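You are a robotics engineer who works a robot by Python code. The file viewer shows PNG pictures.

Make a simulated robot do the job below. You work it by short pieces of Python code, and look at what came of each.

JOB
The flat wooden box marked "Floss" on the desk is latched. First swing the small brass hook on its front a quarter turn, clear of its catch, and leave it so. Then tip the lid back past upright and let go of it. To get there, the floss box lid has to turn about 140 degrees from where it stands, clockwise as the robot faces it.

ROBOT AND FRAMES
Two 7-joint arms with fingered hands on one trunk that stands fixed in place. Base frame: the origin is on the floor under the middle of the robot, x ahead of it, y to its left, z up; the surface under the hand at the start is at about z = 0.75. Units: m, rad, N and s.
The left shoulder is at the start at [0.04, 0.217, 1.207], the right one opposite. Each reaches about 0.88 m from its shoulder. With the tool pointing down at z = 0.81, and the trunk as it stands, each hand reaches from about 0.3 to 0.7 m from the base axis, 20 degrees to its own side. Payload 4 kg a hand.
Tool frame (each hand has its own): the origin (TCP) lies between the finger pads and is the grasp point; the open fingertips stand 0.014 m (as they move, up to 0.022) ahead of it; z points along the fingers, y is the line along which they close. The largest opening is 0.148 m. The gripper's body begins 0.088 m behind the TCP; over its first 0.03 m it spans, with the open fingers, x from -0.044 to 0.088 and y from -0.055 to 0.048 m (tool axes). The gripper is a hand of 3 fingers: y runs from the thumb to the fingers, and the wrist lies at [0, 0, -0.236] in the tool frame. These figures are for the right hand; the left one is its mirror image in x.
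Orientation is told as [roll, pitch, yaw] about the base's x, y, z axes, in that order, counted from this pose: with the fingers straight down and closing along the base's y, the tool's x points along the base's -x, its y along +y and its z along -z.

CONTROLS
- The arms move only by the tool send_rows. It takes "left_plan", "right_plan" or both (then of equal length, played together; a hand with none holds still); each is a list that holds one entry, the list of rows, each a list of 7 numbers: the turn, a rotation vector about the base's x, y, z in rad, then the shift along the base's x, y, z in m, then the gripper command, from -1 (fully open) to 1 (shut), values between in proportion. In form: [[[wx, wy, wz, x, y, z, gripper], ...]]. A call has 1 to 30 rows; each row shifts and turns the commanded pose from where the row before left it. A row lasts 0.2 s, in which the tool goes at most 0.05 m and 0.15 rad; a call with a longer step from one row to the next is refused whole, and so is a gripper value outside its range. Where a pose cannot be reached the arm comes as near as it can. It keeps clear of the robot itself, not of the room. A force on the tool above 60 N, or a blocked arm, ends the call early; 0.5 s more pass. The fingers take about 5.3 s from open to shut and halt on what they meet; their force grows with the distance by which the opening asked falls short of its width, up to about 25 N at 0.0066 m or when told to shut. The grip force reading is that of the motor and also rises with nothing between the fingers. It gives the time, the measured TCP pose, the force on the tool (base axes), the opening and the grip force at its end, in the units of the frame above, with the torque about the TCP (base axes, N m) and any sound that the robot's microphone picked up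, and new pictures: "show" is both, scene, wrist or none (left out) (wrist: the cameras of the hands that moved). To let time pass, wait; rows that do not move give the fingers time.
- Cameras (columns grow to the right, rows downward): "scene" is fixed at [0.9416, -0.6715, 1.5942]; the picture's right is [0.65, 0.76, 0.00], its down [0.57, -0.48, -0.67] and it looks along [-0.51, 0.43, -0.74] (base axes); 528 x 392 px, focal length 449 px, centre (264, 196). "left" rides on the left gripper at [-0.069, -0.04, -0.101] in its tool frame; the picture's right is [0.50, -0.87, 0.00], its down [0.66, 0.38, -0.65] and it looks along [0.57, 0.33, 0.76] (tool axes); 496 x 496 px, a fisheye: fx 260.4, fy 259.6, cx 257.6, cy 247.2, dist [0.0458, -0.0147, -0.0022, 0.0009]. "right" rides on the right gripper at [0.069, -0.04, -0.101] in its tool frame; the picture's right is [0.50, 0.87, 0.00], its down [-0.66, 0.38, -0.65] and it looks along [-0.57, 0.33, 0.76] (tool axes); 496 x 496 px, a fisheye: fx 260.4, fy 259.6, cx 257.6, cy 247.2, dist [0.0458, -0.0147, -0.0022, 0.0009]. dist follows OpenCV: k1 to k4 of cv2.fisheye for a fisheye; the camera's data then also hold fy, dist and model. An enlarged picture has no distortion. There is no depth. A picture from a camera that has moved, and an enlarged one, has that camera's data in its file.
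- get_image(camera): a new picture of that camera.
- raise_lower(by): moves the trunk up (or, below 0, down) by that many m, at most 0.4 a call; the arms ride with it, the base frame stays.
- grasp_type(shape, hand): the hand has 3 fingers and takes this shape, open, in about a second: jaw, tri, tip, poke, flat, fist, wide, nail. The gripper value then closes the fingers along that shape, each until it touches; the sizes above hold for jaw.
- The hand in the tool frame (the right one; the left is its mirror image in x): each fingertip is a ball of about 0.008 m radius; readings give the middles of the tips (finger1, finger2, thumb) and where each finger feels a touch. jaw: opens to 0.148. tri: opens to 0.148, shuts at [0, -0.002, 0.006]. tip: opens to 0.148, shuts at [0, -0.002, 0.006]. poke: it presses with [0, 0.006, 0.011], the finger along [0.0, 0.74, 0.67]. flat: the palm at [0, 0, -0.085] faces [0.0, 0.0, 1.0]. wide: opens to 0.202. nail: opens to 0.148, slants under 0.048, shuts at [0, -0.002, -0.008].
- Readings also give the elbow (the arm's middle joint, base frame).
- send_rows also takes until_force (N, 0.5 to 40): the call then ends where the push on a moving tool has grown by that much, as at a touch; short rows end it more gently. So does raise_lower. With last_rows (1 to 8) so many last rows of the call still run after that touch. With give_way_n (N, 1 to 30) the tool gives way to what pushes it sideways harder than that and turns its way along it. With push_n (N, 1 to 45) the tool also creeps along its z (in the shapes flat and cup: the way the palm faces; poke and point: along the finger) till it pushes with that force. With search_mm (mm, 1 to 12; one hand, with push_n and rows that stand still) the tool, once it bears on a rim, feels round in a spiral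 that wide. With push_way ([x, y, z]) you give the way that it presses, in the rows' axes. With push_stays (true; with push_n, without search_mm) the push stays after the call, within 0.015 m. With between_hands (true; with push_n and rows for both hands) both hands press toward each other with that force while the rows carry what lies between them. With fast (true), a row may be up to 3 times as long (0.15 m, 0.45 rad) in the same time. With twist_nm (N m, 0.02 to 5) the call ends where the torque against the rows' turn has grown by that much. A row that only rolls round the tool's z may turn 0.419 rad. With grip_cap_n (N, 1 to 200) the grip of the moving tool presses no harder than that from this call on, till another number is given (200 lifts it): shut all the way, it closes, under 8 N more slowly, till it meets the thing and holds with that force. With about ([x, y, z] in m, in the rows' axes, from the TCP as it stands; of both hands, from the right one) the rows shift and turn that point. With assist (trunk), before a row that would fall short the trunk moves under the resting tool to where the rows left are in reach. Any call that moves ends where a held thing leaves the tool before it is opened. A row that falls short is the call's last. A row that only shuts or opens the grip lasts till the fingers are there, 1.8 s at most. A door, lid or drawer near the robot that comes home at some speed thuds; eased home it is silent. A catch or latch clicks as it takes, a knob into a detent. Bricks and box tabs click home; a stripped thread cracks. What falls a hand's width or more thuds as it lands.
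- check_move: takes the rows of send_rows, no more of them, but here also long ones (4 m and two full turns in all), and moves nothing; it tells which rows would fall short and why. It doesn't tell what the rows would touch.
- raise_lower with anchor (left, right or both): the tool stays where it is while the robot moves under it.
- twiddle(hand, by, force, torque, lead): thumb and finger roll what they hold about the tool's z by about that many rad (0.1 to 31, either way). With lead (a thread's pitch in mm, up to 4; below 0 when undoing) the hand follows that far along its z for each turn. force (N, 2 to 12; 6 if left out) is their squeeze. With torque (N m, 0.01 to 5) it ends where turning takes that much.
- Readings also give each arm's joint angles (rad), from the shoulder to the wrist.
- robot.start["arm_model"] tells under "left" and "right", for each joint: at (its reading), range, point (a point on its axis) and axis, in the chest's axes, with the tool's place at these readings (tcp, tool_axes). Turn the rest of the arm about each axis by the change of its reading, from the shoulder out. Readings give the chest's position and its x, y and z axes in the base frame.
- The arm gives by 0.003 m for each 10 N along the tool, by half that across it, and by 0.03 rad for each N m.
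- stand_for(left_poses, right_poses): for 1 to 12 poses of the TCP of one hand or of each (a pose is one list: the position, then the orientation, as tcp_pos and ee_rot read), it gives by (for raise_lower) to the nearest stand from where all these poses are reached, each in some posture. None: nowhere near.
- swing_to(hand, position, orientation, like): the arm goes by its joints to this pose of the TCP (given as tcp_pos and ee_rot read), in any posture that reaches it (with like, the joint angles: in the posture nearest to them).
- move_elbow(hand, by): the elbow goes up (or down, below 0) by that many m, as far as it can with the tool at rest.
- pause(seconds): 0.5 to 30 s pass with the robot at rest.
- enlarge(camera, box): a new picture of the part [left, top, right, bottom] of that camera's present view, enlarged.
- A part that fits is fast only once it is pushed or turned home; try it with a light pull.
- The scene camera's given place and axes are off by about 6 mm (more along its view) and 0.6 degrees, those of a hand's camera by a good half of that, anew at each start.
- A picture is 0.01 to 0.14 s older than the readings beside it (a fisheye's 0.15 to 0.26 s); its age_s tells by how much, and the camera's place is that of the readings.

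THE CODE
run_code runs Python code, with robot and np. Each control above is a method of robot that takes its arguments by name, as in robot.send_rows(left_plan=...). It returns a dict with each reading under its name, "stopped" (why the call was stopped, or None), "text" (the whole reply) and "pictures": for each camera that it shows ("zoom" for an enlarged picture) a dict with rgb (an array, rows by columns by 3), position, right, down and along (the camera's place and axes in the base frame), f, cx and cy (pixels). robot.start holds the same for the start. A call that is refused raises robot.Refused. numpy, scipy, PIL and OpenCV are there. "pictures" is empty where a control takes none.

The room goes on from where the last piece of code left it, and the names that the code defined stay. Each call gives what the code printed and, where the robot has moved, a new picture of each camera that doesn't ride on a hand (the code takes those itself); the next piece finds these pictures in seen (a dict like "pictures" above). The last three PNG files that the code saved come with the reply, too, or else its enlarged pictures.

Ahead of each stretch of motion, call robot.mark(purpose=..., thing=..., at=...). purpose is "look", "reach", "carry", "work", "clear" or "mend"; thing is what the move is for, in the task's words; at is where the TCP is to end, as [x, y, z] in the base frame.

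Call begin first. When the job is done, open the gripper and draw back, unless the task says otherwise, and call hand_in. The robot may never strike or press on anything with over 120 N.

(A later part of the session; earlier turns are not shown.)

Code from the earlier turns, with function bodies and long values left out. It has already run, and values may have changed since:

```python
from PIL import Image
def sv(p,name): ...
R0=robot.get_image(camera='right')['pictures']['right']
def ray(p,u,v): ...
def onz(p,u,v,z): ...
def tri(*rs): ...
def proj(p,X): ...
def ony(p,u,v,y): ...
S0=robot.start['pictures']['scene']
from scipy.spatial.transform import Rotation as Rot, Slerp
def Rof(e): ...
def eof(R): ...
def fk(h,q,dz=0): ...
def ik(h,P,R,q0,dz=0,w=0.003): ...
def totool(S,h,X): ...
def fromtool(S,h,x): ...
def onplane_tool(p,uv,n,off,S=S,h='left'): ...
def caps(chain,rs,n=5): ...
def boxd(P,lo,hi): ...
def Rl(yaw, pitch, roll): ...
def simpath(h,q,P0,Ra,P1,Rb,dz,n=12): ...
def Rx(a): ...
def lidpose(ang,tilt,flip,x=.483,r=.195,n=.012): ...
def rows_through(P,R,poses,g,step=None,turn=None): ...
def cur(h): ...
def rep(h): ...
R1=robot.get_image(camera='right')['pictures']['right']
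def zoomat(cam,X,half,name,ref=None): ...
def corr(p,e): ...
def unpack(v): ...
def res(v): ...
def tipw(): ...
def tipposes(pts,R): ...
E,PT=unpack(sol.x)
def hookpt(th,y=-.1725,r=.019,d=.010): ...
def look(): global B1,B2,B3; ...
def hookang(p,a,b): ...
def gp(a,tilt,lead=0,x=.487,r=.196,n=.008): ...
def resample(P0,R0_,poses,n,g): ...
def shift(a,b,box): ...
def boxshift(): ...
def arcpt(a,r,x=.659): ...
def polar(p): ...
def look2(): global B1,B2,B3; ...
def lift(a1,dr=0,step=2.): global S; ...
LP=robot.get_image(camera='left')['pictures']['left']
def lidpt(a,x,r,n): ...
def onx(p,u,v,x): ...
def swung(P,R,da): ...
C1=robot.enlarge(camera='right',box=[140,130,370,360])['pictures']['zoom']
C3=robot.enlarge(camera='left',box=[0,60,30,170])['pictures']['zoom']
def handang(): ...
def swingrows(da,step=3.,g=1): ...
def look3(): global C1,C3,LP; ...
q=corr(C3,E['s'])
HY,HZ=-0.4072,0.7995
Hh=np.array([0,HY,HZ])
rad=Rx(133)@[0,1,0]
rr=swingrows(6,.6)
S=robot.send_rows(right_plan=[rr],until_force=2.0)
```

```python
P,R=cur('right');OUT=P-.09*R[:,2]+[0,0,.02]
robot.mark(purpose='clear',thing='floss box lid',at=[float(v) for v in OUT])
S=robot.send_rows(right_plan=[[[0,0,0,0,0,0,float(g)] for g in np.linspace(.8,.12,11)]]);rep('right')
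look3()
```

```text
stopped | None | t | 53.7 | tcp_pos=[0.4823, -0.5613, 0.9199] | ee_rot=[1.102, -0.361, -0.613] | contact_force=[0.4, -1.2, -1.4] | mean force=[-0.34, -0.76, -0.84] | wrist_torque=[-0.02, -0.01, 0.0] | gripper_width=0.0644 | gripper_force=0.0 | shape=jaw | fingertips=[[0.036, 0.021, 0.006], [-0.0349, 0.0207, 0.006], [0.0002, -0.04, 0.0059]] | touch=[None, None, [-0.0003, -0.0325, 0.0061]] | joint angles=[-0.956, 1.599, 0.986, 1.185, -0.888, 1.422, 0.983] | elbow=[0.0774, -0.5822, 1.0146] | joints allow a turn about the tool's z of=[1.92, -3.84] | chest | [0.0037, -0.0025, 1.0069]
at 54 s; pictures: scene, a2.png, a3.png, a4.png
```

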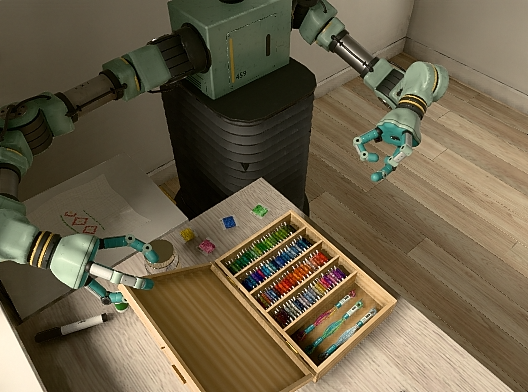

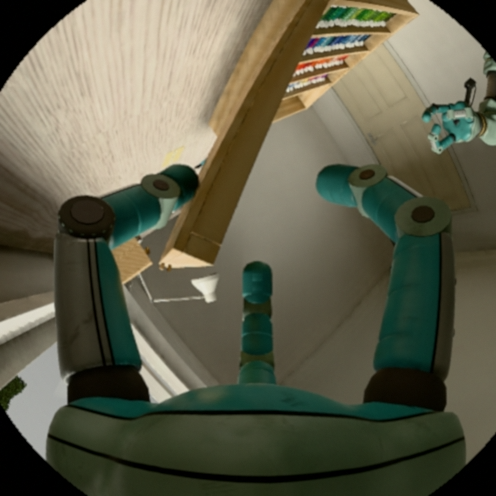

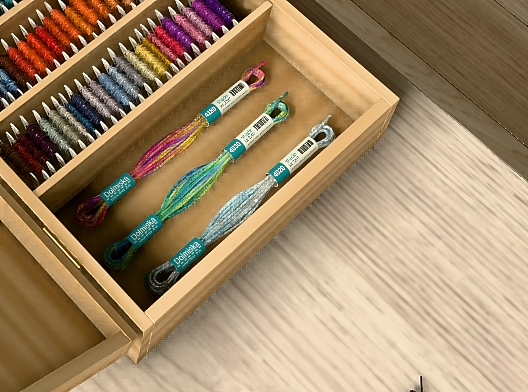

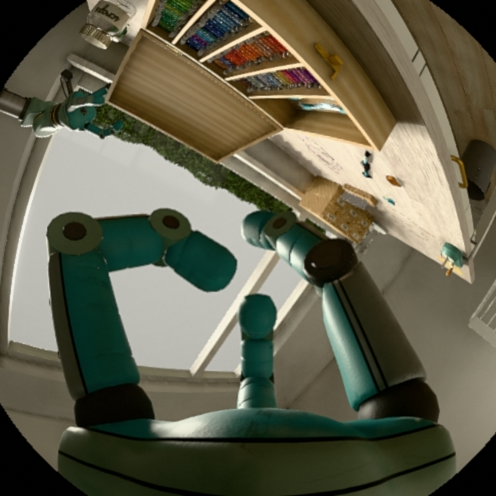

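```python
def thumb(): return fromtool(S,'right',S['right_fingertips'][2])
def lid_on_thumb():
    a,r=polar(thumb());return a-np.degrees(np.arcsin((.016+.008)/r))
print(thumb(),polar(thumb()),lid_on_thumb())
def lower(da,g0,g1):
    global S
    a,r=polar(thumb());x=thumb()[0];n=int(np.ceil(da))
    pts=[arcpt(a+da*t,r,x) for t in np.linspace(0,1,n+1)]
    robot.mark(purpose='work',thing='floss box lid',at=[float(v) for v in cur('right')[0]+pts[-1]-pts[0]])
    rows=[[0,0,0]+[float(v) for v in d]+[float(g)] for d,g in zip(np.diff(pts,axis=0),np.linspace(g0,g1,n))]
    S=robot.send_rows(right_plan=[rows]);rep('right');print(thumb(),lid_on_thumb())
lower(9,.12,0.)
look3()
```

```text
[ 0.4859 -0.5795  0.884 ] (153.88, 0.1918) 146.69171695111254
stopped | None | t | 56.1 | tcp_pos=[0.4818, -0.5714, 0.8937] | ee_rot=[1.103, -0.36, -0.611] | contact_force=[0.0, 0.0, -0.7] | wrist_torque=[0.05, -0.03, 0.0] | gripper_width=0.0743 | gripper_force=0.2 | shape=jaw | fingertips=[[0.0382, 0.0217, 0.0064], [-0.0386, 0.023, 0.0067], [0.0, -0.0461, 0.0066]] | touch=[None, None, [-0.0005, -0.0394, 0.0054]] | joint angles=[-0.84, 1.63, 0.719, 1.117, -0.745, 1.412, 0.841] | elbow=[0.0859, -0.5823, 1.019] | joints allow a turn about the tool's z of=[3.491, -3.84] | chest | [0.0037, -0.0024, 1.0074]
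[ 0.486  -0.5925  0.8524] 156.91546563679913
at 56 s; pictures: scene, a2.png, a3.png, a4.png
```

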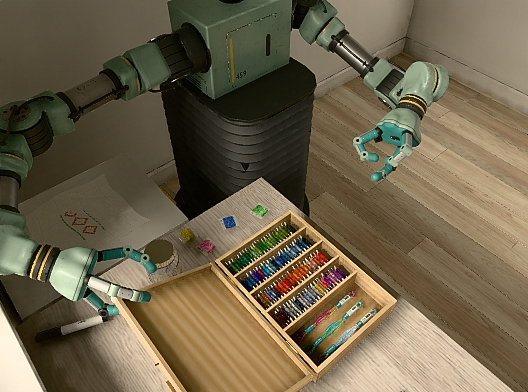

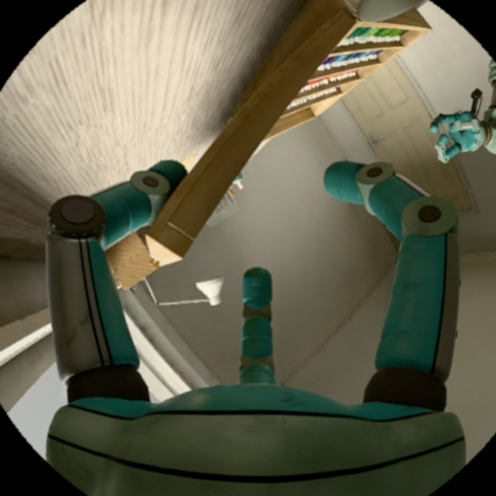

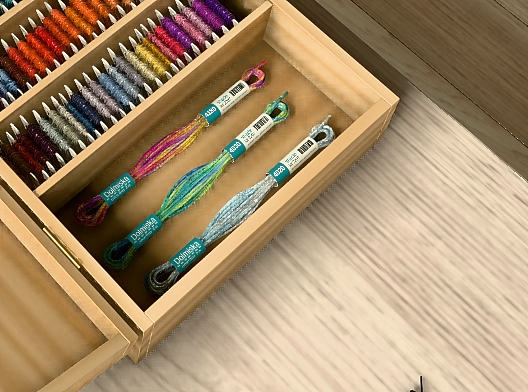

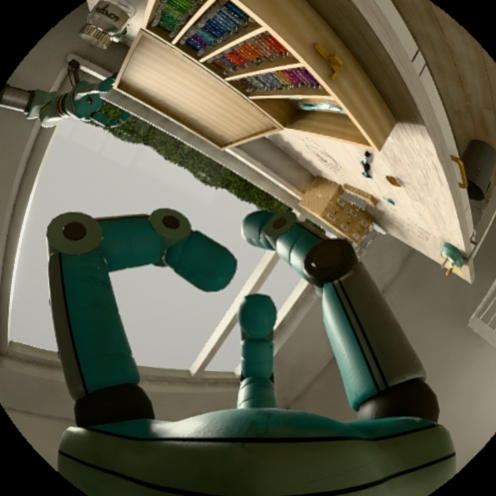

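```python
S0c=corr(S0,E['s']);R0c=corr(R0,E['r']);R1c=corr(R1,E['r'])
print('spool top',tri(ray(S0c,118,297),ray(R0c,105,60),ray(R1c,38,74)))
print('marker',onz(S0c,106,317,.76),onz(S0c,37,337,.76),'desk back corner',onz(S0c,16,326,.75))
print('desk back edge R0',[onz(R0c,*uv,.75) for uv in ((57,24),(45,60),(37,150),(38,230))])
for z in (.8,.9,1.0): print(z,'sill scene',onz(S0c,1,306,z),onz(S0c,45,391,z),'R0',[onz(R0c,*uv,z) for uv in ((13,120),(13,200),(30,60))])
P,R=cur('right');print('wrist',P-.236*R[:,2],'cam',C1['position'],[p.round(3) for p in fk('right',S['right_joint angles'],-.2)[2]])
sv(robot.enlarge(camera='scene',box=[0,195,230,392])['pictures']['zoom'],'z.png')
sv(robot.enlarge(camera='left',box=[0,10,150,160])['pictures']['zoom'],'zl.png')
Image.fromarray(np.array(R0['rgb'],np.uint8)[0:400,0:200]).resize((500,1000),Image.LANCZOS).save('zr.png')
```

```text
spool top (array([ 0.399 , -0.6016,  0.7897]), [0.0003, 0.0008, 0.0006])
marker [ 0.4044 -0.6389  0.76  ] [ 0.3559 -0.7615  0.76  ] desk back corner [ 0.2986 -0.7859  0.75  ]
desk back edge R0 [array([ 0.3607, -0.7838,  0.75  ]), array([ 0.4504, -0.7904,  0.75  ]), array([ 0.6952, -0.7733,  0.75  ]), array([ 1.0073, -0.7723,  0.75  ])]
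0.8 sill scene [ 0.2756 -0.7863  0.8   ] [ 0.4885 -0.7843  0.8   ] R0 [array([ 0.6027, -0.8268,  0.8   ]), array([ 0.8644, -0.8318,  0.8   ]), array([ 0.4438, -0.7955,  0.8   ])]
0.9 sill scene [ 0.3592 -0.7716  0.9   ] [ 0.5452 -0.7699  0.9   ] R0 [array([ 0.5372, -0.7278,  0.9   ]), array([ 0.7466, -0.7318,  0.9   ]), array([ 0.41  , -0.7028,  0.9   ])]
1.0 sill scene [ 0.4428 -0.757   1.    ] [ 0.602  -0.7555  1.    ] R0 [array([ 0.4717, -0.6289,  1.    ]), array([ 0.6289, -0.6319,  1.    ]), array([ 0.3763, -0.61  ,  1.    ])]
wrist [ 0.3303 -0.7224  0.9933] cam [ 0.3652 -0.6197  0.8764] [array([ 0.04 , -0.147,  1.007]), array([ 0.04 , -0.218,  1.007]), array([ 0.045, -0.327,  1.012]), array([ 0.086, -0.581,  1.018]), array([ 0.155, -0.644,  1.013]), array([ 0.327, -0.72 ,  0.995]), array([ 0.362, -0.685,  0.972])]
at 56 s; pictures: z.png, zl.png, zr.png
```

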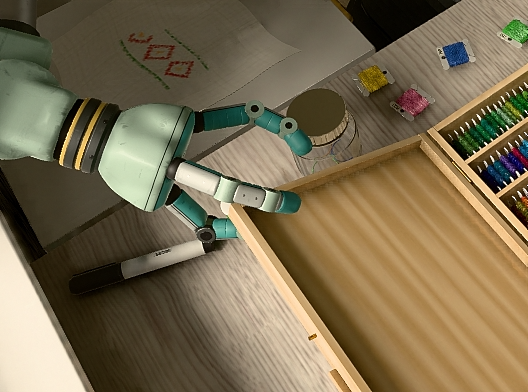

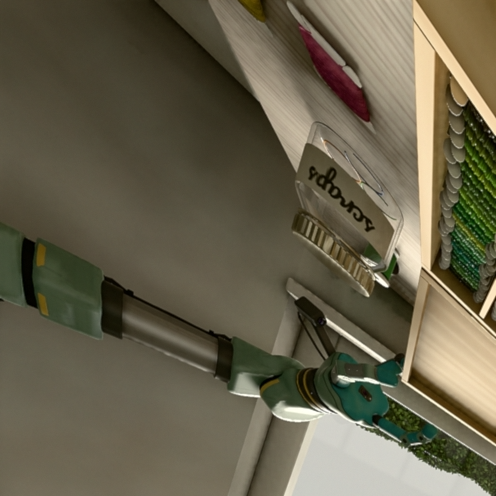

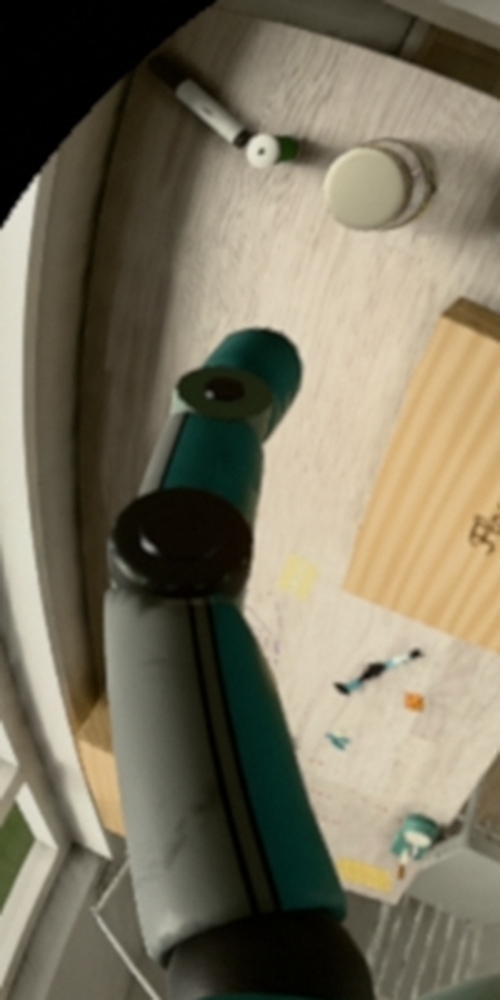

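```python
def finger_chain(rho,az):
    # base, PIP, DIP, tip in the tool frame (two straight links of 0.05 and 0.054 m)
    b=np.array([.036,-.09]);t=np.array([rho,.006]);d=t-b;L=np.linalg.norm(d);l1,l2=.051,.056
    a=(l1**2-l2**2+L*L)/(2*L);h=np.sqrt(max(l1*l1-a*a,0));u=d/L;pip=b+a*u+h*np.array([u[1],-u[0]])
    return [np.array([p[0]*np.cos(az),p[0]*np.sin(az),p[1]]) for p in (b,pip,pip+(t-pip)*.62,t)]
def rhand(rho):
    return {'th':np.array(caps(finger_chain(rho,-np.pi/2),[.012,.013,.010,.0085])),'f1':np.array(caps(finger_chain(rho,np.pi/6),[.012,.012,.010,.0085])),'f2':np.array(caps(finger_chain(rho,5*np.pi/6),[.012,.012,.010,.0085])),
      'cam':np.array([[.075,-.044,-.11,.025]]),'body':np.array([[0,0,-.12,.052],[0,0,-.18,.04],[0,0,-.236,.055]])}
def cyl(P,c,r,top):
    return np.hypot(np.maximum(np.hypot(P[:,0]-c[0],P[:,1]-c[1])-r,0),np.maximum(P[:,2]-top,0))
def clear(P,R,rho,la):
    o={};al=[]
    for k,s in rhand(rho).items():
        W=s[:,:3]@R.T+P;al.append(np.c_[W,s[:,3]])
        if k in('th','f1','f2'): o[k]=(boxd((W-Hh)@Rx(la),(.461,0,0),(.769,.222,.0155))-s[:,3]).min()
    A=np.vstack(al);W,r=A[:,:3],A[:,3]
    o.update(desk=(W[:,2]-r-.75).min(),spool=(cyl(W,(.399,-.6016),.014,.79)-r).min(),jar=(cyl(W,(.387,-.489),.038,.833)-r).min(),ymin=(W[:,1]-r).min())
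    return {k:round(float(v),3) for k,v in o.items()}
Pn,Rn=cur('right');a_th,r_th=polar(thumb());x_th=thumb()[0];la0=lid_on_thumb()
print(clear(Pn,Rn,.046,la0))
ax=Rn@np.array([0,.3,.95]);ax/=np.linalg.norm(ax);print(ax)
def lowpose(la,roll=28,yaw=-12,rho1=.054):
    t=min(1,(la-la0)/(180-la0));R=Rot.from_euler('z',yaw*t,degrees=True).as_matrix()@Rot.from_rotvec(ax*np.radians(roll*t)).as_matrix()@Rn
    rho=.0461+(rho1-.0461)*t
    return arcpt(a_th+la-la0,r_th,x_th)-R@[0,-rho,.0066],R,rho
for la in (163,169,175,181,183):
    print(la,clear(*lowpose(la),la),'if stopped 6 deg before',clear(*lowpose(la),la-6)['f2'])
print(robot.check_move(right_plan=[rows_through(Pn,Rn,[lowpose(a)[:2] for a in (163,169,175,182)],-.2)])['text'])
```

```text
{'th': -0.0, 'f1': 0.031, 'f2': 0.04, 'desk': 0.094, 'spool': 0.07, 'jar': 0.068, 'ymin': -0.777}
[ 0.6127  0.7758 -0.1509]
163 {'th': -0.001, 'f1': 0.036, 'f2': 0.04, 'desk': 0.074, 'spool': 0.058, 'jar': 0.066, 'ymin': -0.781} if stopped 6 deg before 0.018
169 {'th': -0.005, 'f1': 0.04, 'f2': 0.038, 'desk': 0.054, 'spool': 0.044, 'jar': 0.065, 'ymin': -0.785} if stopped 6 deg before 0.016
175 {'th': -0.008, 'f1': 0.044, 'f2': 0.036, 'desk': 0.034, 'spool': 0.034, 'jar': 0.065, 'ymin': -0.787} if stopped 6 deg before 0.014
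181 {'th': -0.01, 'f1': 0.045, 'f2': 0.034, 'desk': 0.014, 'spool': 0.028, 'jar': 0.058, 'ymin': -0.789} if stopped 6 deg before 0.012
183 {'th': -0.011, 'f1': 0.043, 'f2': 0.035, 'desk': 0.007, 'spool': 0.024, 'jar': 0.057, 'ymin': -0.788} if stopped 6 deg before 0.013
every row is in reach
right fingertips at the last pose, as now bent (base frame): [[0.494, -0.554, 0.84], [0.542, -0.613, 0.832], [0.489, -0.596, 0.775]]
at 56 s; pictures: scene
```

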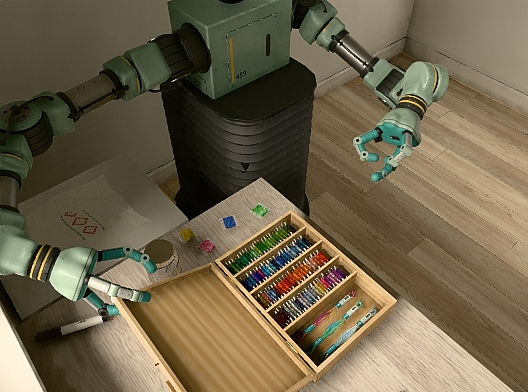

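```python
def lowpose(la,w,rho1=.054,dx=-.005):
    t=min(1,(la-la0)/(180-la0));R=Rot.from_rotvec(np.radians(w)*t).as_matrix()@Rn
    rho=.0461+(rho1-.0461)*t
    return arcpt(a_th+la-la0,r_th,x_th+dx*t)-R@[0,-rho,.0066],R,rho
best=[]
for wx in range(0,36,5):
  for wy in range(0,36,4):
    for wz in range(-36,1,4):
        c=clear(*lowpose(181,[wx,wy,wz]),181)
        m=min(c['ymin']+.777,c['spool']-.02,c['jar']-.025,c['f2']-.028,c['th']+.008,c['desk']-.01)
        best.append((round(m,4),-np.linalg.norm([wx,wy,wz]),[wx,wy,wz],c))
best.sort(key=lambda b:b[:2],reverse=True)
for b in best[:6]: print(b)
W=best[0][2]
for la in (163,169,175,181,183): print(la,clear(*lowpose(la,W),la))
print(robot.check_move(right_plan=[rows_through(Pn,Rn,[lowpose(a,W)[:2] for a in (163,169,175,182)],-.2)])['text'])
```

```text
(0.001, np.float64(-25.0), [15, 12, -16], {'th': -0.007, 'f1': 0.039, 'f2': 0.043, 'desk': 0.014, 'spool': 0.021, 'jar': 0.047, 'ymin': -0.773})
(0.0, np.float64(-15.264337522473747), [5, 8, -12], {'th': -0.008, 'f1': 0.027, 'f2': 0.047, 'desk': 0.014, 'spool': 0.021, 'jar': 0.029, 'ymin': -0.759})
(0.0, np.float64(-17.549928774784245), [10, 8, -12], {'th': -0.008, 'f1': 0.033, 'f2': 0.047, 'desk': 0.014, 'spool': 0.02, 'jar': 0.035, 'ymin': -0.771})
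(0.0, np.float64(-22.360679774997898), [10, 12, -16], {'th': -0.008, 'f1': 0.034, 'f2': 0.043, 'desk': 0.014, 'spool': 0.021, 'jar': 0.041, 'ymin': -0.762})
(0.0, np.float64(-27.147743920996454), [15, 16, -16], {'th': -0.008, 'f1': 0.04, 'f2': 0.039, 'desk': 0.014, 'spool': 0.023, 'jar': 0.053, 'ymin': -0.776})
(0.0, np.float64(-29.68164415931166), [15, 16, -20], {'th': -0.008, 'f1': 0.04, 'f2': 0.039, 'desk': 0.014, 'spool': 0.02, 'jar': 0.046, 'ymin': -0.764})
163 {'th': -0.0, 'f1': 0.035, 'f2': 0.041, 'desk': 0.074, 'spool': 0.056, 'jar': 0.062, 'ymin': -0.779}
169 {'th': -0.003, 'f1': 0.037, 'f2': 0.042, 'desk': 0.054, 'spool': 0.041, 'jar': 0.057, 'ymin': -0.779}
175 {'th': -0.006, 'f1': 0.039, 'f2': 0.043, 'desk': 0.034, 'spool': 0.028, 'jar': 0.052, 'ymin': -0.777}
181 {'th': -0.007, 'f1': 0.039, 'f2': 0.043, 'desk': 0.014, 'spool': 0.021, 'jar': 0.047, 'ymin': -0.773}
183 {'th': -0.007, 'f1': 0.037, 'f2': 0.044, 'desk': 0.007, 'spool': 0.019, 'jar': 0.043, 'ymin': -0.772}
every row is in reach
right fingertips at the last pose, as now bent (base frame): [[0.481, -0.547, 0.836], [0.529, -0.607, 0.839], [0.483, -0.596, 0.775]]
at 56 s; pictures: scene
```

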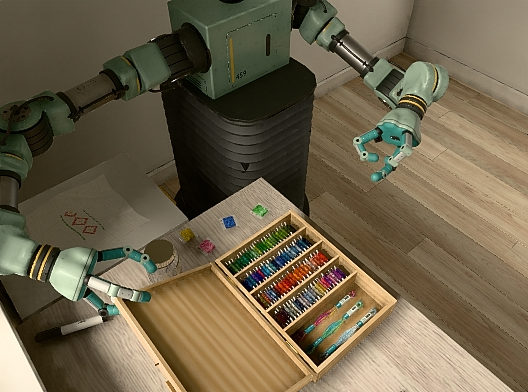

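```python
W=[12,14,-16]
def godown(a0,a1):
    global S
    n=int(np.ceil((a1-a0)/1.1));ps=[lowpose(a,W) for a in np.linspace(a0,a1,n+1)[1:]]
    rows=rows_through(*cur('right'),[p[:2] for p in ps],0)
    rows=[r[:6]+[float(1-2*(2*p[2]-.018)/.148)] for r,p in zip(rows,ps)]
    robot.mark(purpose='work',thing='floss box lid',at=[float(v) for v in ps[-1][0]])
    S=robot.send_rows(right_plan=[rows],until_force=4);rep('right');print(thumb(),lid_on_thumb())
def look4():
    global C1,C3,LP
    C1=robot.get_image(camera='right')['pictures']['right'];sv(C1,'a2.png')
    C3=robot.enlarge(camera='scene',box=[0,195,230,392])['pictures']['zoom'];sv(C3,'a3.png')
    LP=robot.get_image(camera='left')['pictures']['left'];sv(LP,'a4.png')
godown(la0,168);look4()
```

```text
stopped | None | t | 59.0 | tcp_pos=[0.4877, -0.5801, 0.8624] | ee_rot=[1.108, -0.205, -0.75] | contact_force=[0.2, -0.6, -1.0] | wrist_torque=[0.02, -0.03, 0.03] | gripper_width=0.0813 | gripper_force=0.1 | shape=jaw | fingertips=[[0.0415, 0.0247, 0.0062], [-0.0417, 0.0253, 0.0055], [0.0005, -0.0485, 0.0057]] | touch=[None, None, [-0.0005, -0.0471, -0.0199]] | joint angles=[-0.887, 1.63, 0.665, 1.127, -0.644, 1.292, 0.998] | elbow=[0.0869, -0.5818, 1.0159] | joints allow a turn about the tool's z of=[3.142, -4.014] | chest | [0.0037, -0.0025, 1.0074]
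[ 0.4829 -0.5983  0.8173] 167.48548256165643
at 59 s; pictures: scene, a2.png, a3.png, a4.png
```

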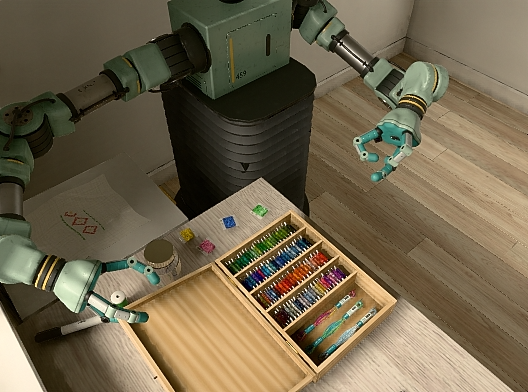

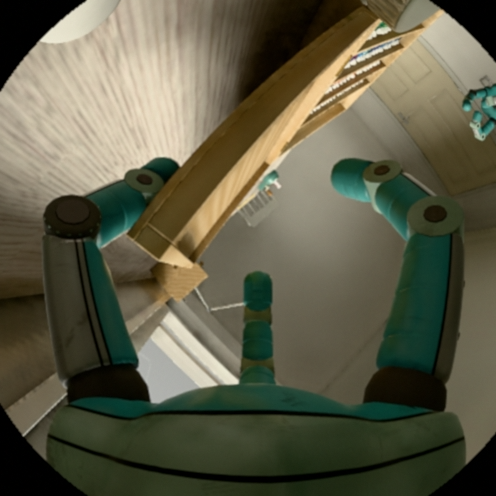

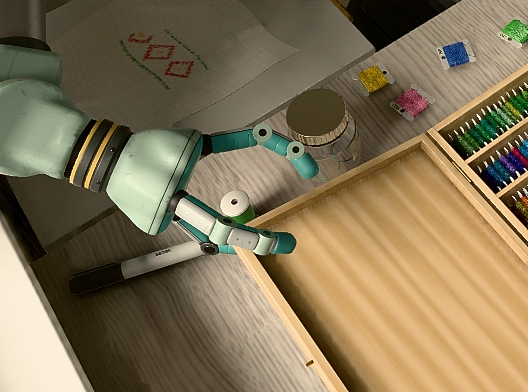

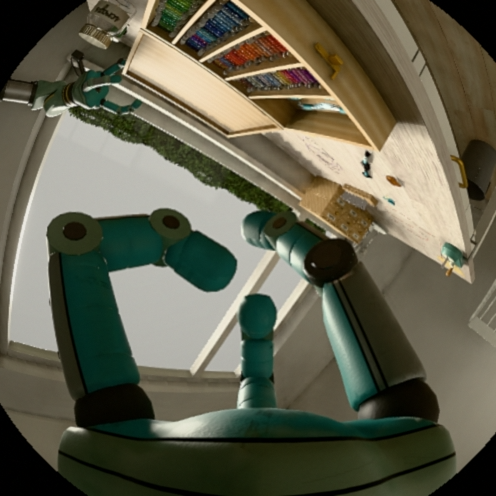

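```python
godown(168,180);look4()
```

```text
stopped | None | t | 62.1 | tcp_pos=[0.4944, -0.5853, 0.8252] | ee_rot=[1.088, -0.04, -0.889] | contact_force=[1.0, -0.1, -1.9] | wrist_torque=[0.01, -0.04, 0.0] | gripper_width=0.0896 | gripper_force=0.0 | shape=jaw | fingertips=[[0.0458, 0.0275, 0.0061], [-0.0454, 0.026, 0.0063], [-0.0003, -0.0529, 0.006]] | touch=[None, None, [-0.0012, -0.0522, -0.026]] | joint angles=[-0.916, 1.658, 0.545, 1.141, -0.482, 1.155, 1.133] | elbow=[0.0931, -0.5775, 1.0175] | joints allow a turn about the tool's z of=[2.967, -4.189] | chest | [0.0043, -0.0022, 1.0086]
[ 0.4809 -0.5992  0.7756] -180.03480115515273
at 62 s; pictures: scene, a2.png, a3.png, a4.png
```

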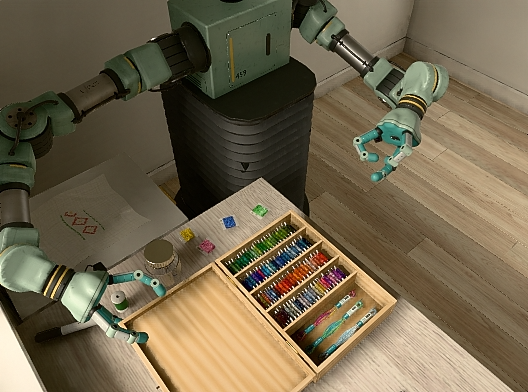

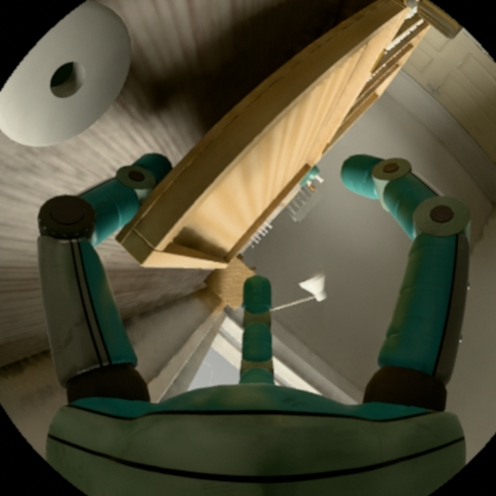

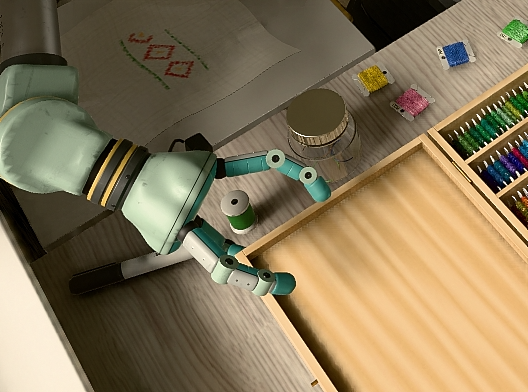

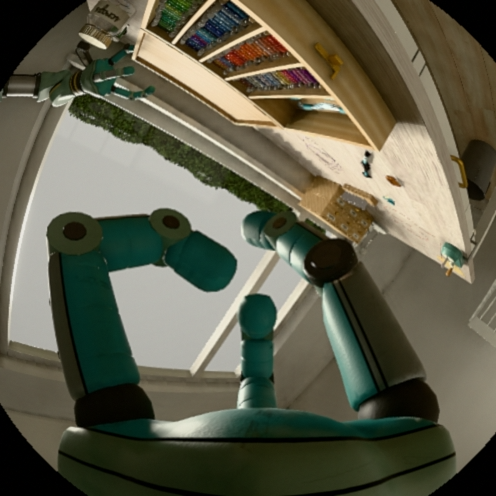

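```python
P,R=cur('right');print('cam',C1['position'],[ (R@p+P).round(3) for p in finger_chain(.053,-np.pi/2)],'touch',fromtool(S,'right',S['right_touch'][2]))
co=tri(ray(corr(C1,E['r']),143,266),ray(corr(C3,E['s']),235,256));print('rim corner',co,polar(co[0]))
print('spool',tri(ray(corr(C1,E['r']),66,79),ray(corr(C3,E['s']),235,202)),'marker',onz(corr(C3,E['s']),72,286,.76),onz(corr(C3,E['s']),203,247,.76))
def segd(Wp,a,b):
    a,b=np.array(a),np.array(b);t=np.clip((Wp-a)@(b-a)/((b-a)@(b-a)),0,1);return np.linalg.norm(Wp-a-t[:,None]*(b-a),axis=1)
def clear2(P,R,rho=.053):
    s=rhand(rho);th=np.array(caps(finger_chain(rho,-np.pi/2),[.012,.012,.009,.008],15));Wt=th[:,:3]@R.T+P
    la=next((a for a in np.arange(170,189,.25) if (boxd((Wt-Hh)@Rx(a),(.461,0,0),(.769,.222,.0155))-th[:,3]).min()<0),189)
    c=clear(P,R,rho,la);A=np.vstack(list(s.values()));Wa=A[:,:3]@R.T+P
    c['marker']=round(float((segd(Wa,(.407,-.632,.759),(.356,-.7615,.759))-A[:,3]-.009).min()),3);c['lid']=float(la);c['f@180']=min(clear(P,R,rho,180)[k] for k in('f1','f2'));return c
T0=thumb();Rc=R.copy()
def outpose(d,w):
    Rr=Rot.from_rotvec(np.radians(w)).as_matrix()@Rc;return T0+np.array(d)-Rr@[0,-.053,.006],Rr
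for d,w in (([0,0,0],[0,0,0]),([-.005,-.006,-.008],[0,3,0]),([-.008,-.012,-.010],[0,4,-2]),([-.012,-.022,-.012],[-2,6,-4]),([-.015,-.03,-.013],[-4,8,-5]),([-.02,-.038,-.013],[-6,10,-6]),([-.022,-.044,-.012],[-7,11,-7]),
  ([-.02,-.015,-.012],[-2,6,-2]),([-.03,-.02,-.012],[-4,8,-2])):
    print(d,w,clear2(*outpose(d,w)))
```

```text
cam [ 0.3689 -0.5989  0.8338] [array([ 0.419, -0.646,  0.835]), array([ 0.438, -0.633,  0.79 ]), array([ 0.465, -0.612,  0.781]), array([ 0.481, -0.599,  0.776])] touch [ 0.4593 -0.6171  0.7911]
rim corner (array([ 0.4616, -0.6286,  0.8062]), [0.001, 0.001]) (178.26, 0.2215)
spool (array([ 0.3992, -0.5998,  0.7911]), [0.001, 0.001]) marker [ 0.3584 -0.764   0.76  ] [ 0.4035 -0.6471  0.76  ]
[0, 0, 0] [0, 0, 0] {'th': -0.001, 'f1': 0.031, 'f2': 0.032, 'desk': 0.017, 'spool': 0.023, 'jar': 0.049, 'ymin': -0.769, 'marker': 0.022, 'lid': 177.75, 'f@180': 0.036}
[-0.005, -0.006, -0.008] [0, 3, 0] {'th': -0.001, 'f1': 0.029, 'f2': 0.03, 'desk': 0.009, 'spool': 0.024, 'jar': 0.049, 'ymin': -0.775, 'marker': 0.016, 'lid': 180.25, 'f@180': 0.028}
[-0.008, -0.012, -0.01] [0, 4, -2] {'th': -0.002, 'f1': 0.029, 'f2': 0.03, 'desk': 0.007, 'spool': 0.025, 'jar': 0.052, 'ymin': -0.776, 'marker': 0.013, 'lid': 181.25, 'f@180': 0.026}
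[-0.012, -0.022, -0.012] [-2, 6, -4] {'th': -0.001, 'f1': 0.027, 'f2': 0.03, 'desk': 0.005, 'spool': 0.03, 'jar': 0.056, 'ymin': -0.775, 'marker': 0.013, 'lid': 182.0, 'f@180': 0.022}
[-0.015, -0.03, -0.013] [-4, 8, -5] {'th': -0.001, 'f1': 0.027, 'f2': 0.033, 'desk': 0.004, 'spool': 0.034, 'jar': 0.059, 'ymin': -0.774, 'marker': 0.014, 'lid': 183.25, 'f@180': 0.018}
[-0.02, -0.038, -0.013] [-6, 10, -6] {'th': 0.002, 'f1': 0.04, 'f2': 0.055, 'desk': 0.004, 'spool': 0.038, 'jar': 0.062, 'ymin': -0.773, 'marker': 0.014, 'lid': 189.0, 'f@180': 0.015}
[-0.022, -0.044, -0.012] [-7, 11, -7] {'th': 0.008, 'f1': 0.041, 'f2': 0.057, 'desk': 0.005, 'spool': 0.042, 'jar': 0.065, 'ymin': -0.774, 'marker': 0.016, 'lid': 189.0, 'f@180': 0.015}
[-0.02, -0.015, -0.012] [-2, 6, -2] {'th': -0.001, 'f1': 0.03, 'f2': 0.034, 'desk': 0.005, 'spool': 0.021, 'jar': 0.046, 'ymin': -0.773, 'marker': 0.007, 'lid': 183.25, 'f@180': 0.022}
[-0.03, -0.02, -0.012] [-4, 8, -2] {'th': 0.002, 'f1': 0.042, 'f2': 0.054, 'desk': 0.005, 'spool': 0.02, 'jar': 0.043, 'ymin': -0.772, 'marker': 0.006, 'lid': 189.0, 'f@180': 0.019}
at 62 s; pictures: none, as the robot has not moved
```

```python
gR=1-2*.0896/.148
ps=[outpose([-.005,-.006,-.008],[0,3,0]),outpose([-.008,-.012,-.010],[0,4,-2]),outpose([-.012,-.022,-.012],[-2,6,-4])]
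robot.mark(purpose='work',thing='floss box lid',at=[float(v) for v in ps[-1][0]])
S=robot.send_rows(right_plan=[resample(*cur('right'),ps,10,gR)],until_force=4);rep('right');print(thumb());look4()
```

```text
stopped | None | t | 65.5 | tcp_pos=[0.4892, -0.6067, 0.8108] | ee_rot=[0.985, -0.004, -0.955] | contact_force=[0.4, -0.5, -1.4] | wrist_torque=[0.02, -0.01, -0.01] | gripper_width=0.0895 | gripper_force=0.1 | shape=jaw | fingertips=[[0.0458, 0.0275, 0.0061], [-0.0454, 0.026, 0.0063], [-0.0003, -0.0529, 0.006]] | touch=[None, None, [-0.0002, -0.0487, -0.0105]] | joint angles=[-0.742, 1.689, 0.333, 1.114, -0.532, 1.133, 1.246] | elbow=[0.0986, -0.5798, 1.0293] | joints allow a turn about the tool's z of=[2.793, -4.363] | chest | [0.0038, -0.002, 1.006]
[ 0.4697 -0.6211  0.7634]
at 66 s; pictures: scene, a2.png, a3.png, a4.png
```

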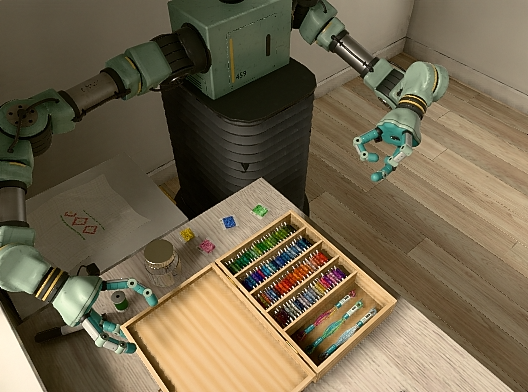

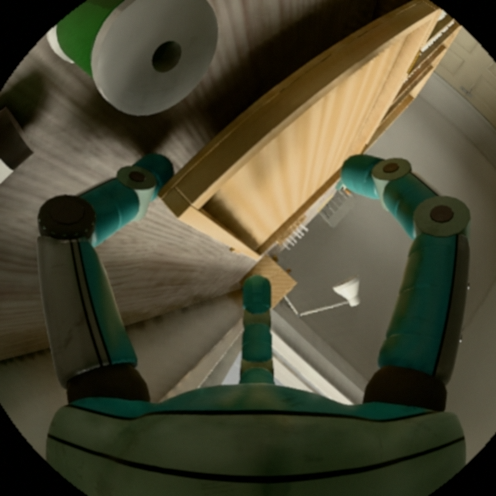

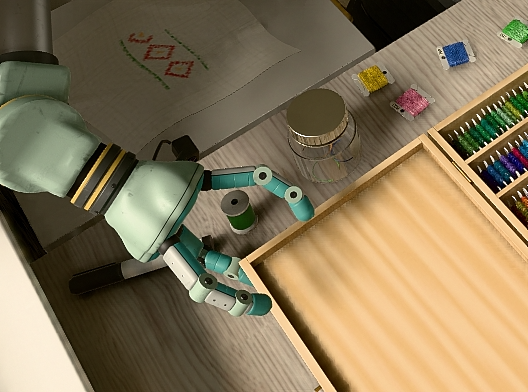

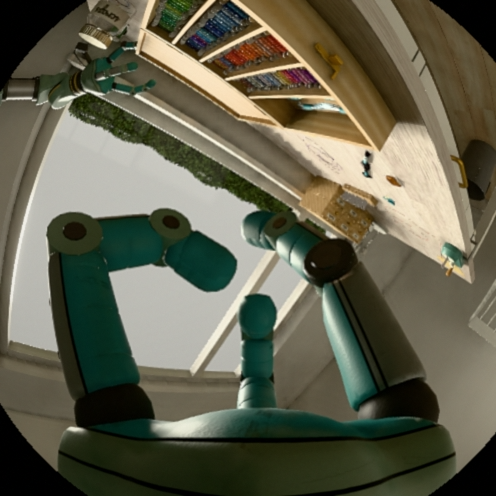

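```python
ps=[outpose([-.015,-.03,-.0145],[-4,8,-5]),outpose([-.02,-.038,-.0145],[-6,10,-6]),outpose([-.022,-.045,-.013],[-7,11,-7])]
robot.mark(purpose='clear',thing='floss box lid',at=[float(v) for v in ps[-1][0]])
S=robot.send_rows(right_plan=[resample(*cur('right'),ps,14,gR)],until_force=5);rep('right');print(thumb());print([l for l in S['text'].split('\n') if not l.startswith(('left','right'))]);look4()
```

```text
stopped | None | t | 68.7 | tcp_pos=[0.4844, -0.6273, 0.8058] | ee_rot=[0.865, -0.027, -1.004] | contact_force=[-0.2, -0.3, 0.5] | wrist_torque=[0.04, 0.01, 0.0] | gripper_width=0.0892 | gripper_force=0.1 | shape=jaw | fingertips=[[0.0458, 0.0275, 0.0061], [-0.0454, 0.026, 0.0063], [-0.0003, -0.0529, 0.006]] | joint angles=[-0.616, 1.703, 0.237, 1.115, -0.688, 1.096, 1.391] | elbow=[0.0953, -0.5793, 1.0367] | joints allow a turn about the tool's z of=[2.618, -4.363] | chest | [0.0037, -0.0019, 1.006]
[ 0.4601 -0.6445  0.7617]
['t: 68.7', 'trunk travel left (down, up): [-0.177, 0.329]', 'chest position: [0.0037, -0.0019, 1.006]', 'chest axes: [[1.0, 0.0, -0.0039], [0.0, 1.0, 0.0023], [0.0039, -0.0023, 1.0]]']
at 69 s; pictures: scene, a2.png, a3.png, a4.png
```

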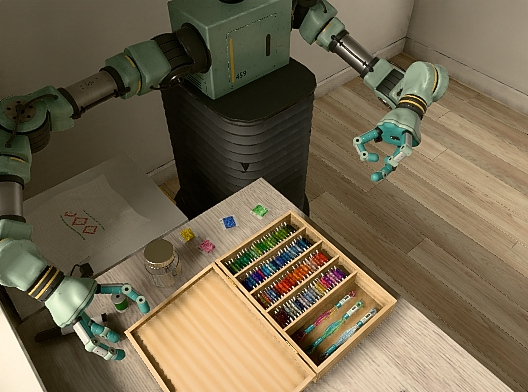

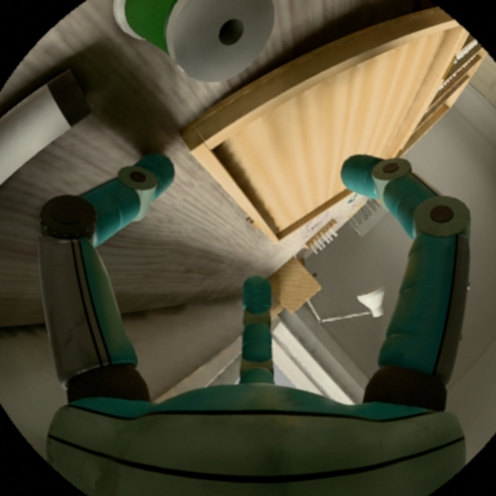

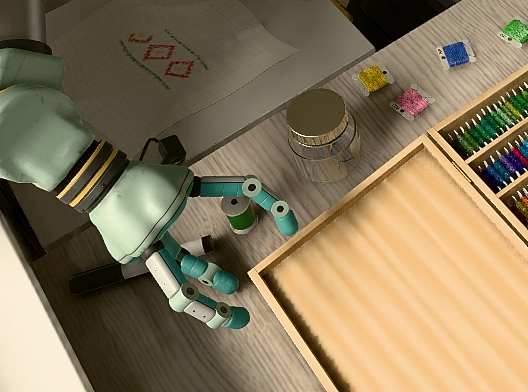

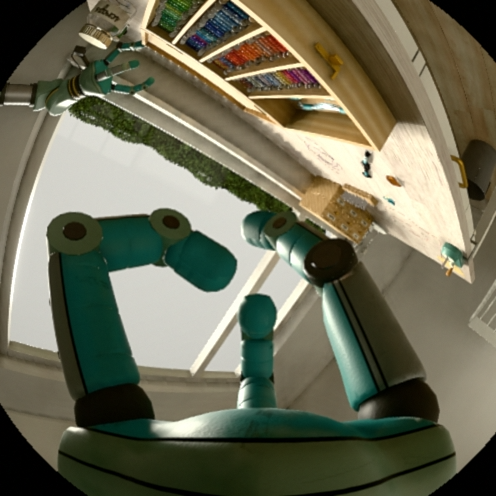

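```python
co=tri(ray(corr(C1,E['r']),194,152),ray(corr(C3,E['s']),248,272));print('rim corner',co,polar(co[0]))
P,R=cur('right');END=P+[-.04,.05,.18]
rows=resample(P,R,[(P+[0,0,.06],R),(END,R)],11,gR)
rows=[r[:6]+[float(g)] for r,g in zip(rows,[gR]*3+list(np.linspace(gR,-1,9)[1:]))]
c=robot.check_move(right_plan=[rows]);print(c['text'])
if 'fall short' not in c['text']:
    robot.mark(purpose='clear',thing='floss box lid',at=[float(v) for v in END])
    S=robot.send_rows(right_plan=[rows]);rep('right')
    S=robot.grasp_type(shape='jaw',hand='left');rep('left')
F1=zoomat('left',[.63,-.18,.785],40,'a2.png')
F0=robot.get_image(camera='scene')['pictures']['scene']
Image.fromarray(np.vstack([np.array(S0['rgb'],np.uint8)[170:,:420],np.array(F0['rgb'],np.uint8)[170:,:420]])).resize((840,888),Image.LANCZOS).save('a3.png')
sv(robot.get_image(camera='right')['pictures']['right'],'a4.png')
```

```text
rim corner (array([ 0.4607, -0.6252,  0.7665]), [0.0007, 0.0007]) (-171.4, 0.2205)
every row is in reach
right fingertips at the last pose, as now bent (base frame): [[0.438, -0.526, 1.002], [0.486, -0.603, 1.004], [0.419, -0.594, 0.943]]
stopped | None | t | 71.6 | tcp_pos=[0.4439, -0.576, 0.9878] | ee_rot=[0.857, -0.028, -1.006] | contact_force=[-0.5, 0.7, 0.6] | wrist_torque=[0.05, -0.04, -0.01] | gripper_width=0.148 | gripper_force=0.1 | shape=jaw | fingertips=[[0.0713, 0.0409, 0.0058], [-0.0714, 0.0413, 0.0063], [-0.0003, -0.0827, 0.0058]] | joint angles=[0.389, 1.888, -0.367, 1.415, -0.976, 1.271, 1.801] | elbow=[0.0277, -0.5679, 1.1121] | joints allow a turn about the tool's z of=[2.443, -4.887] | chest | [0.0035, -0.0018, 1.0059]
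stopped | None | t | 72.5 | tcp_pos=[0.5917, -0.079, 0.946] | ee_rot=[1.12, 0.4, -3.027] | contact_force=[0.9, 0.0, -0.4] | wrist_torque=[0.01, -0.05, -0.01] | gripper_width=0.1427 | gripper_force=0.0 | shape=jaw | fingertips=[[-0.0675, 0.0389, 0.0065], [0.0667, 0.0375, 0.0076], [0.0008, -0.0816, 0.0059]] | joint angles=[1.105, 0.237, -0.632, 1.609, -2.211, 1.417, 2.014] | elbow=[0.373, 0.2833, 0.869] | chest | [0.0034, -0.0017, 1.0059]
at 72 s; pictures: scene, a2.png, a3.png, a4.png
```

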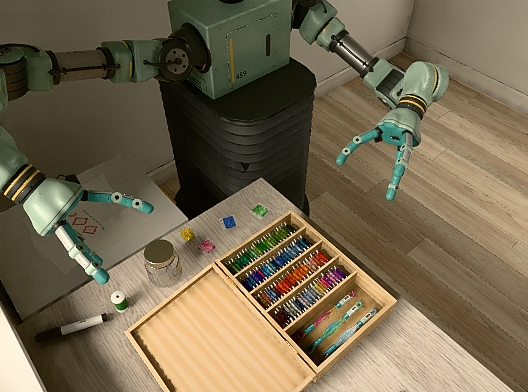

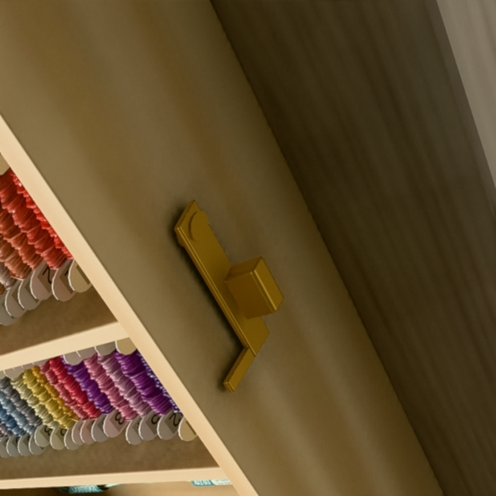

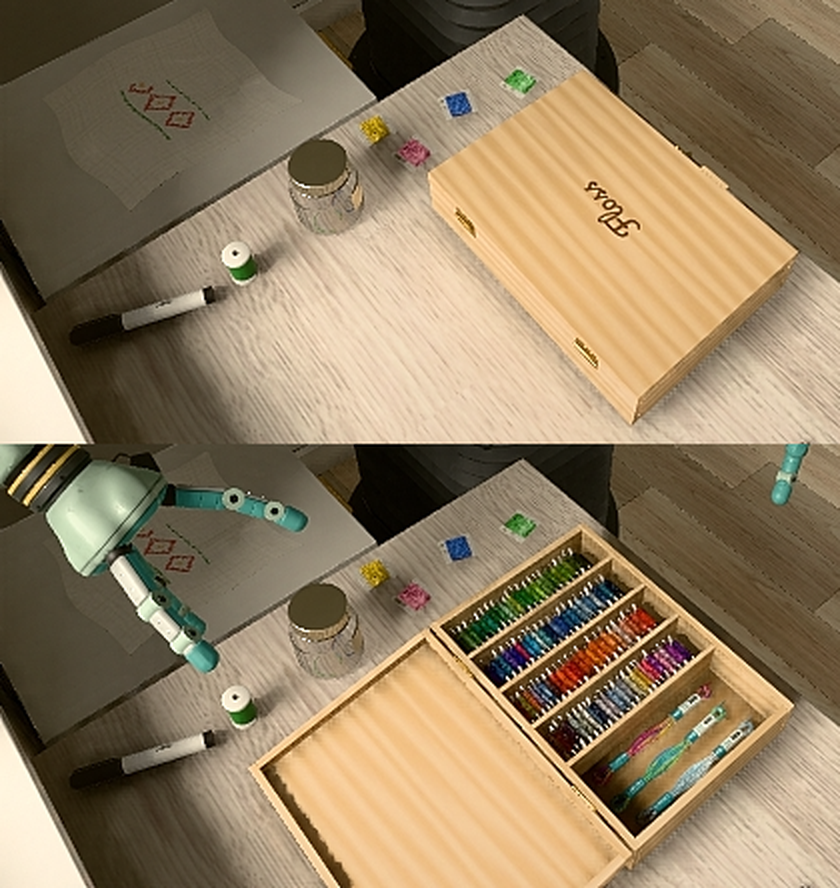

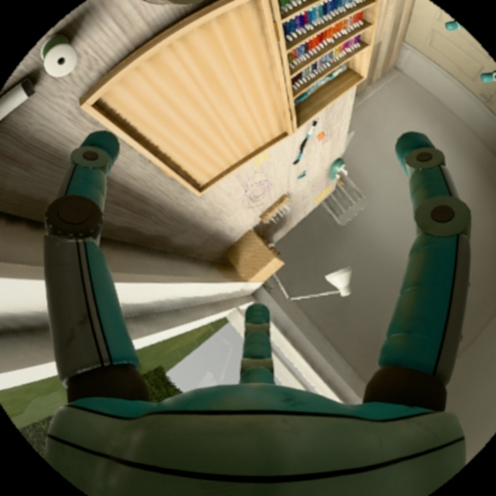

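```python
print('hook',hookang(F1,(181,230),(253,351))[0],'box rim',hookang(F1,(2,117),(256,494))[0])
```

```text
hook 89.62186678193164 box rim 89.24848008852828
at 72 s; pictures: none, as the robot has not moved
```

Request:
hand_in()

```text
Handed in.
```

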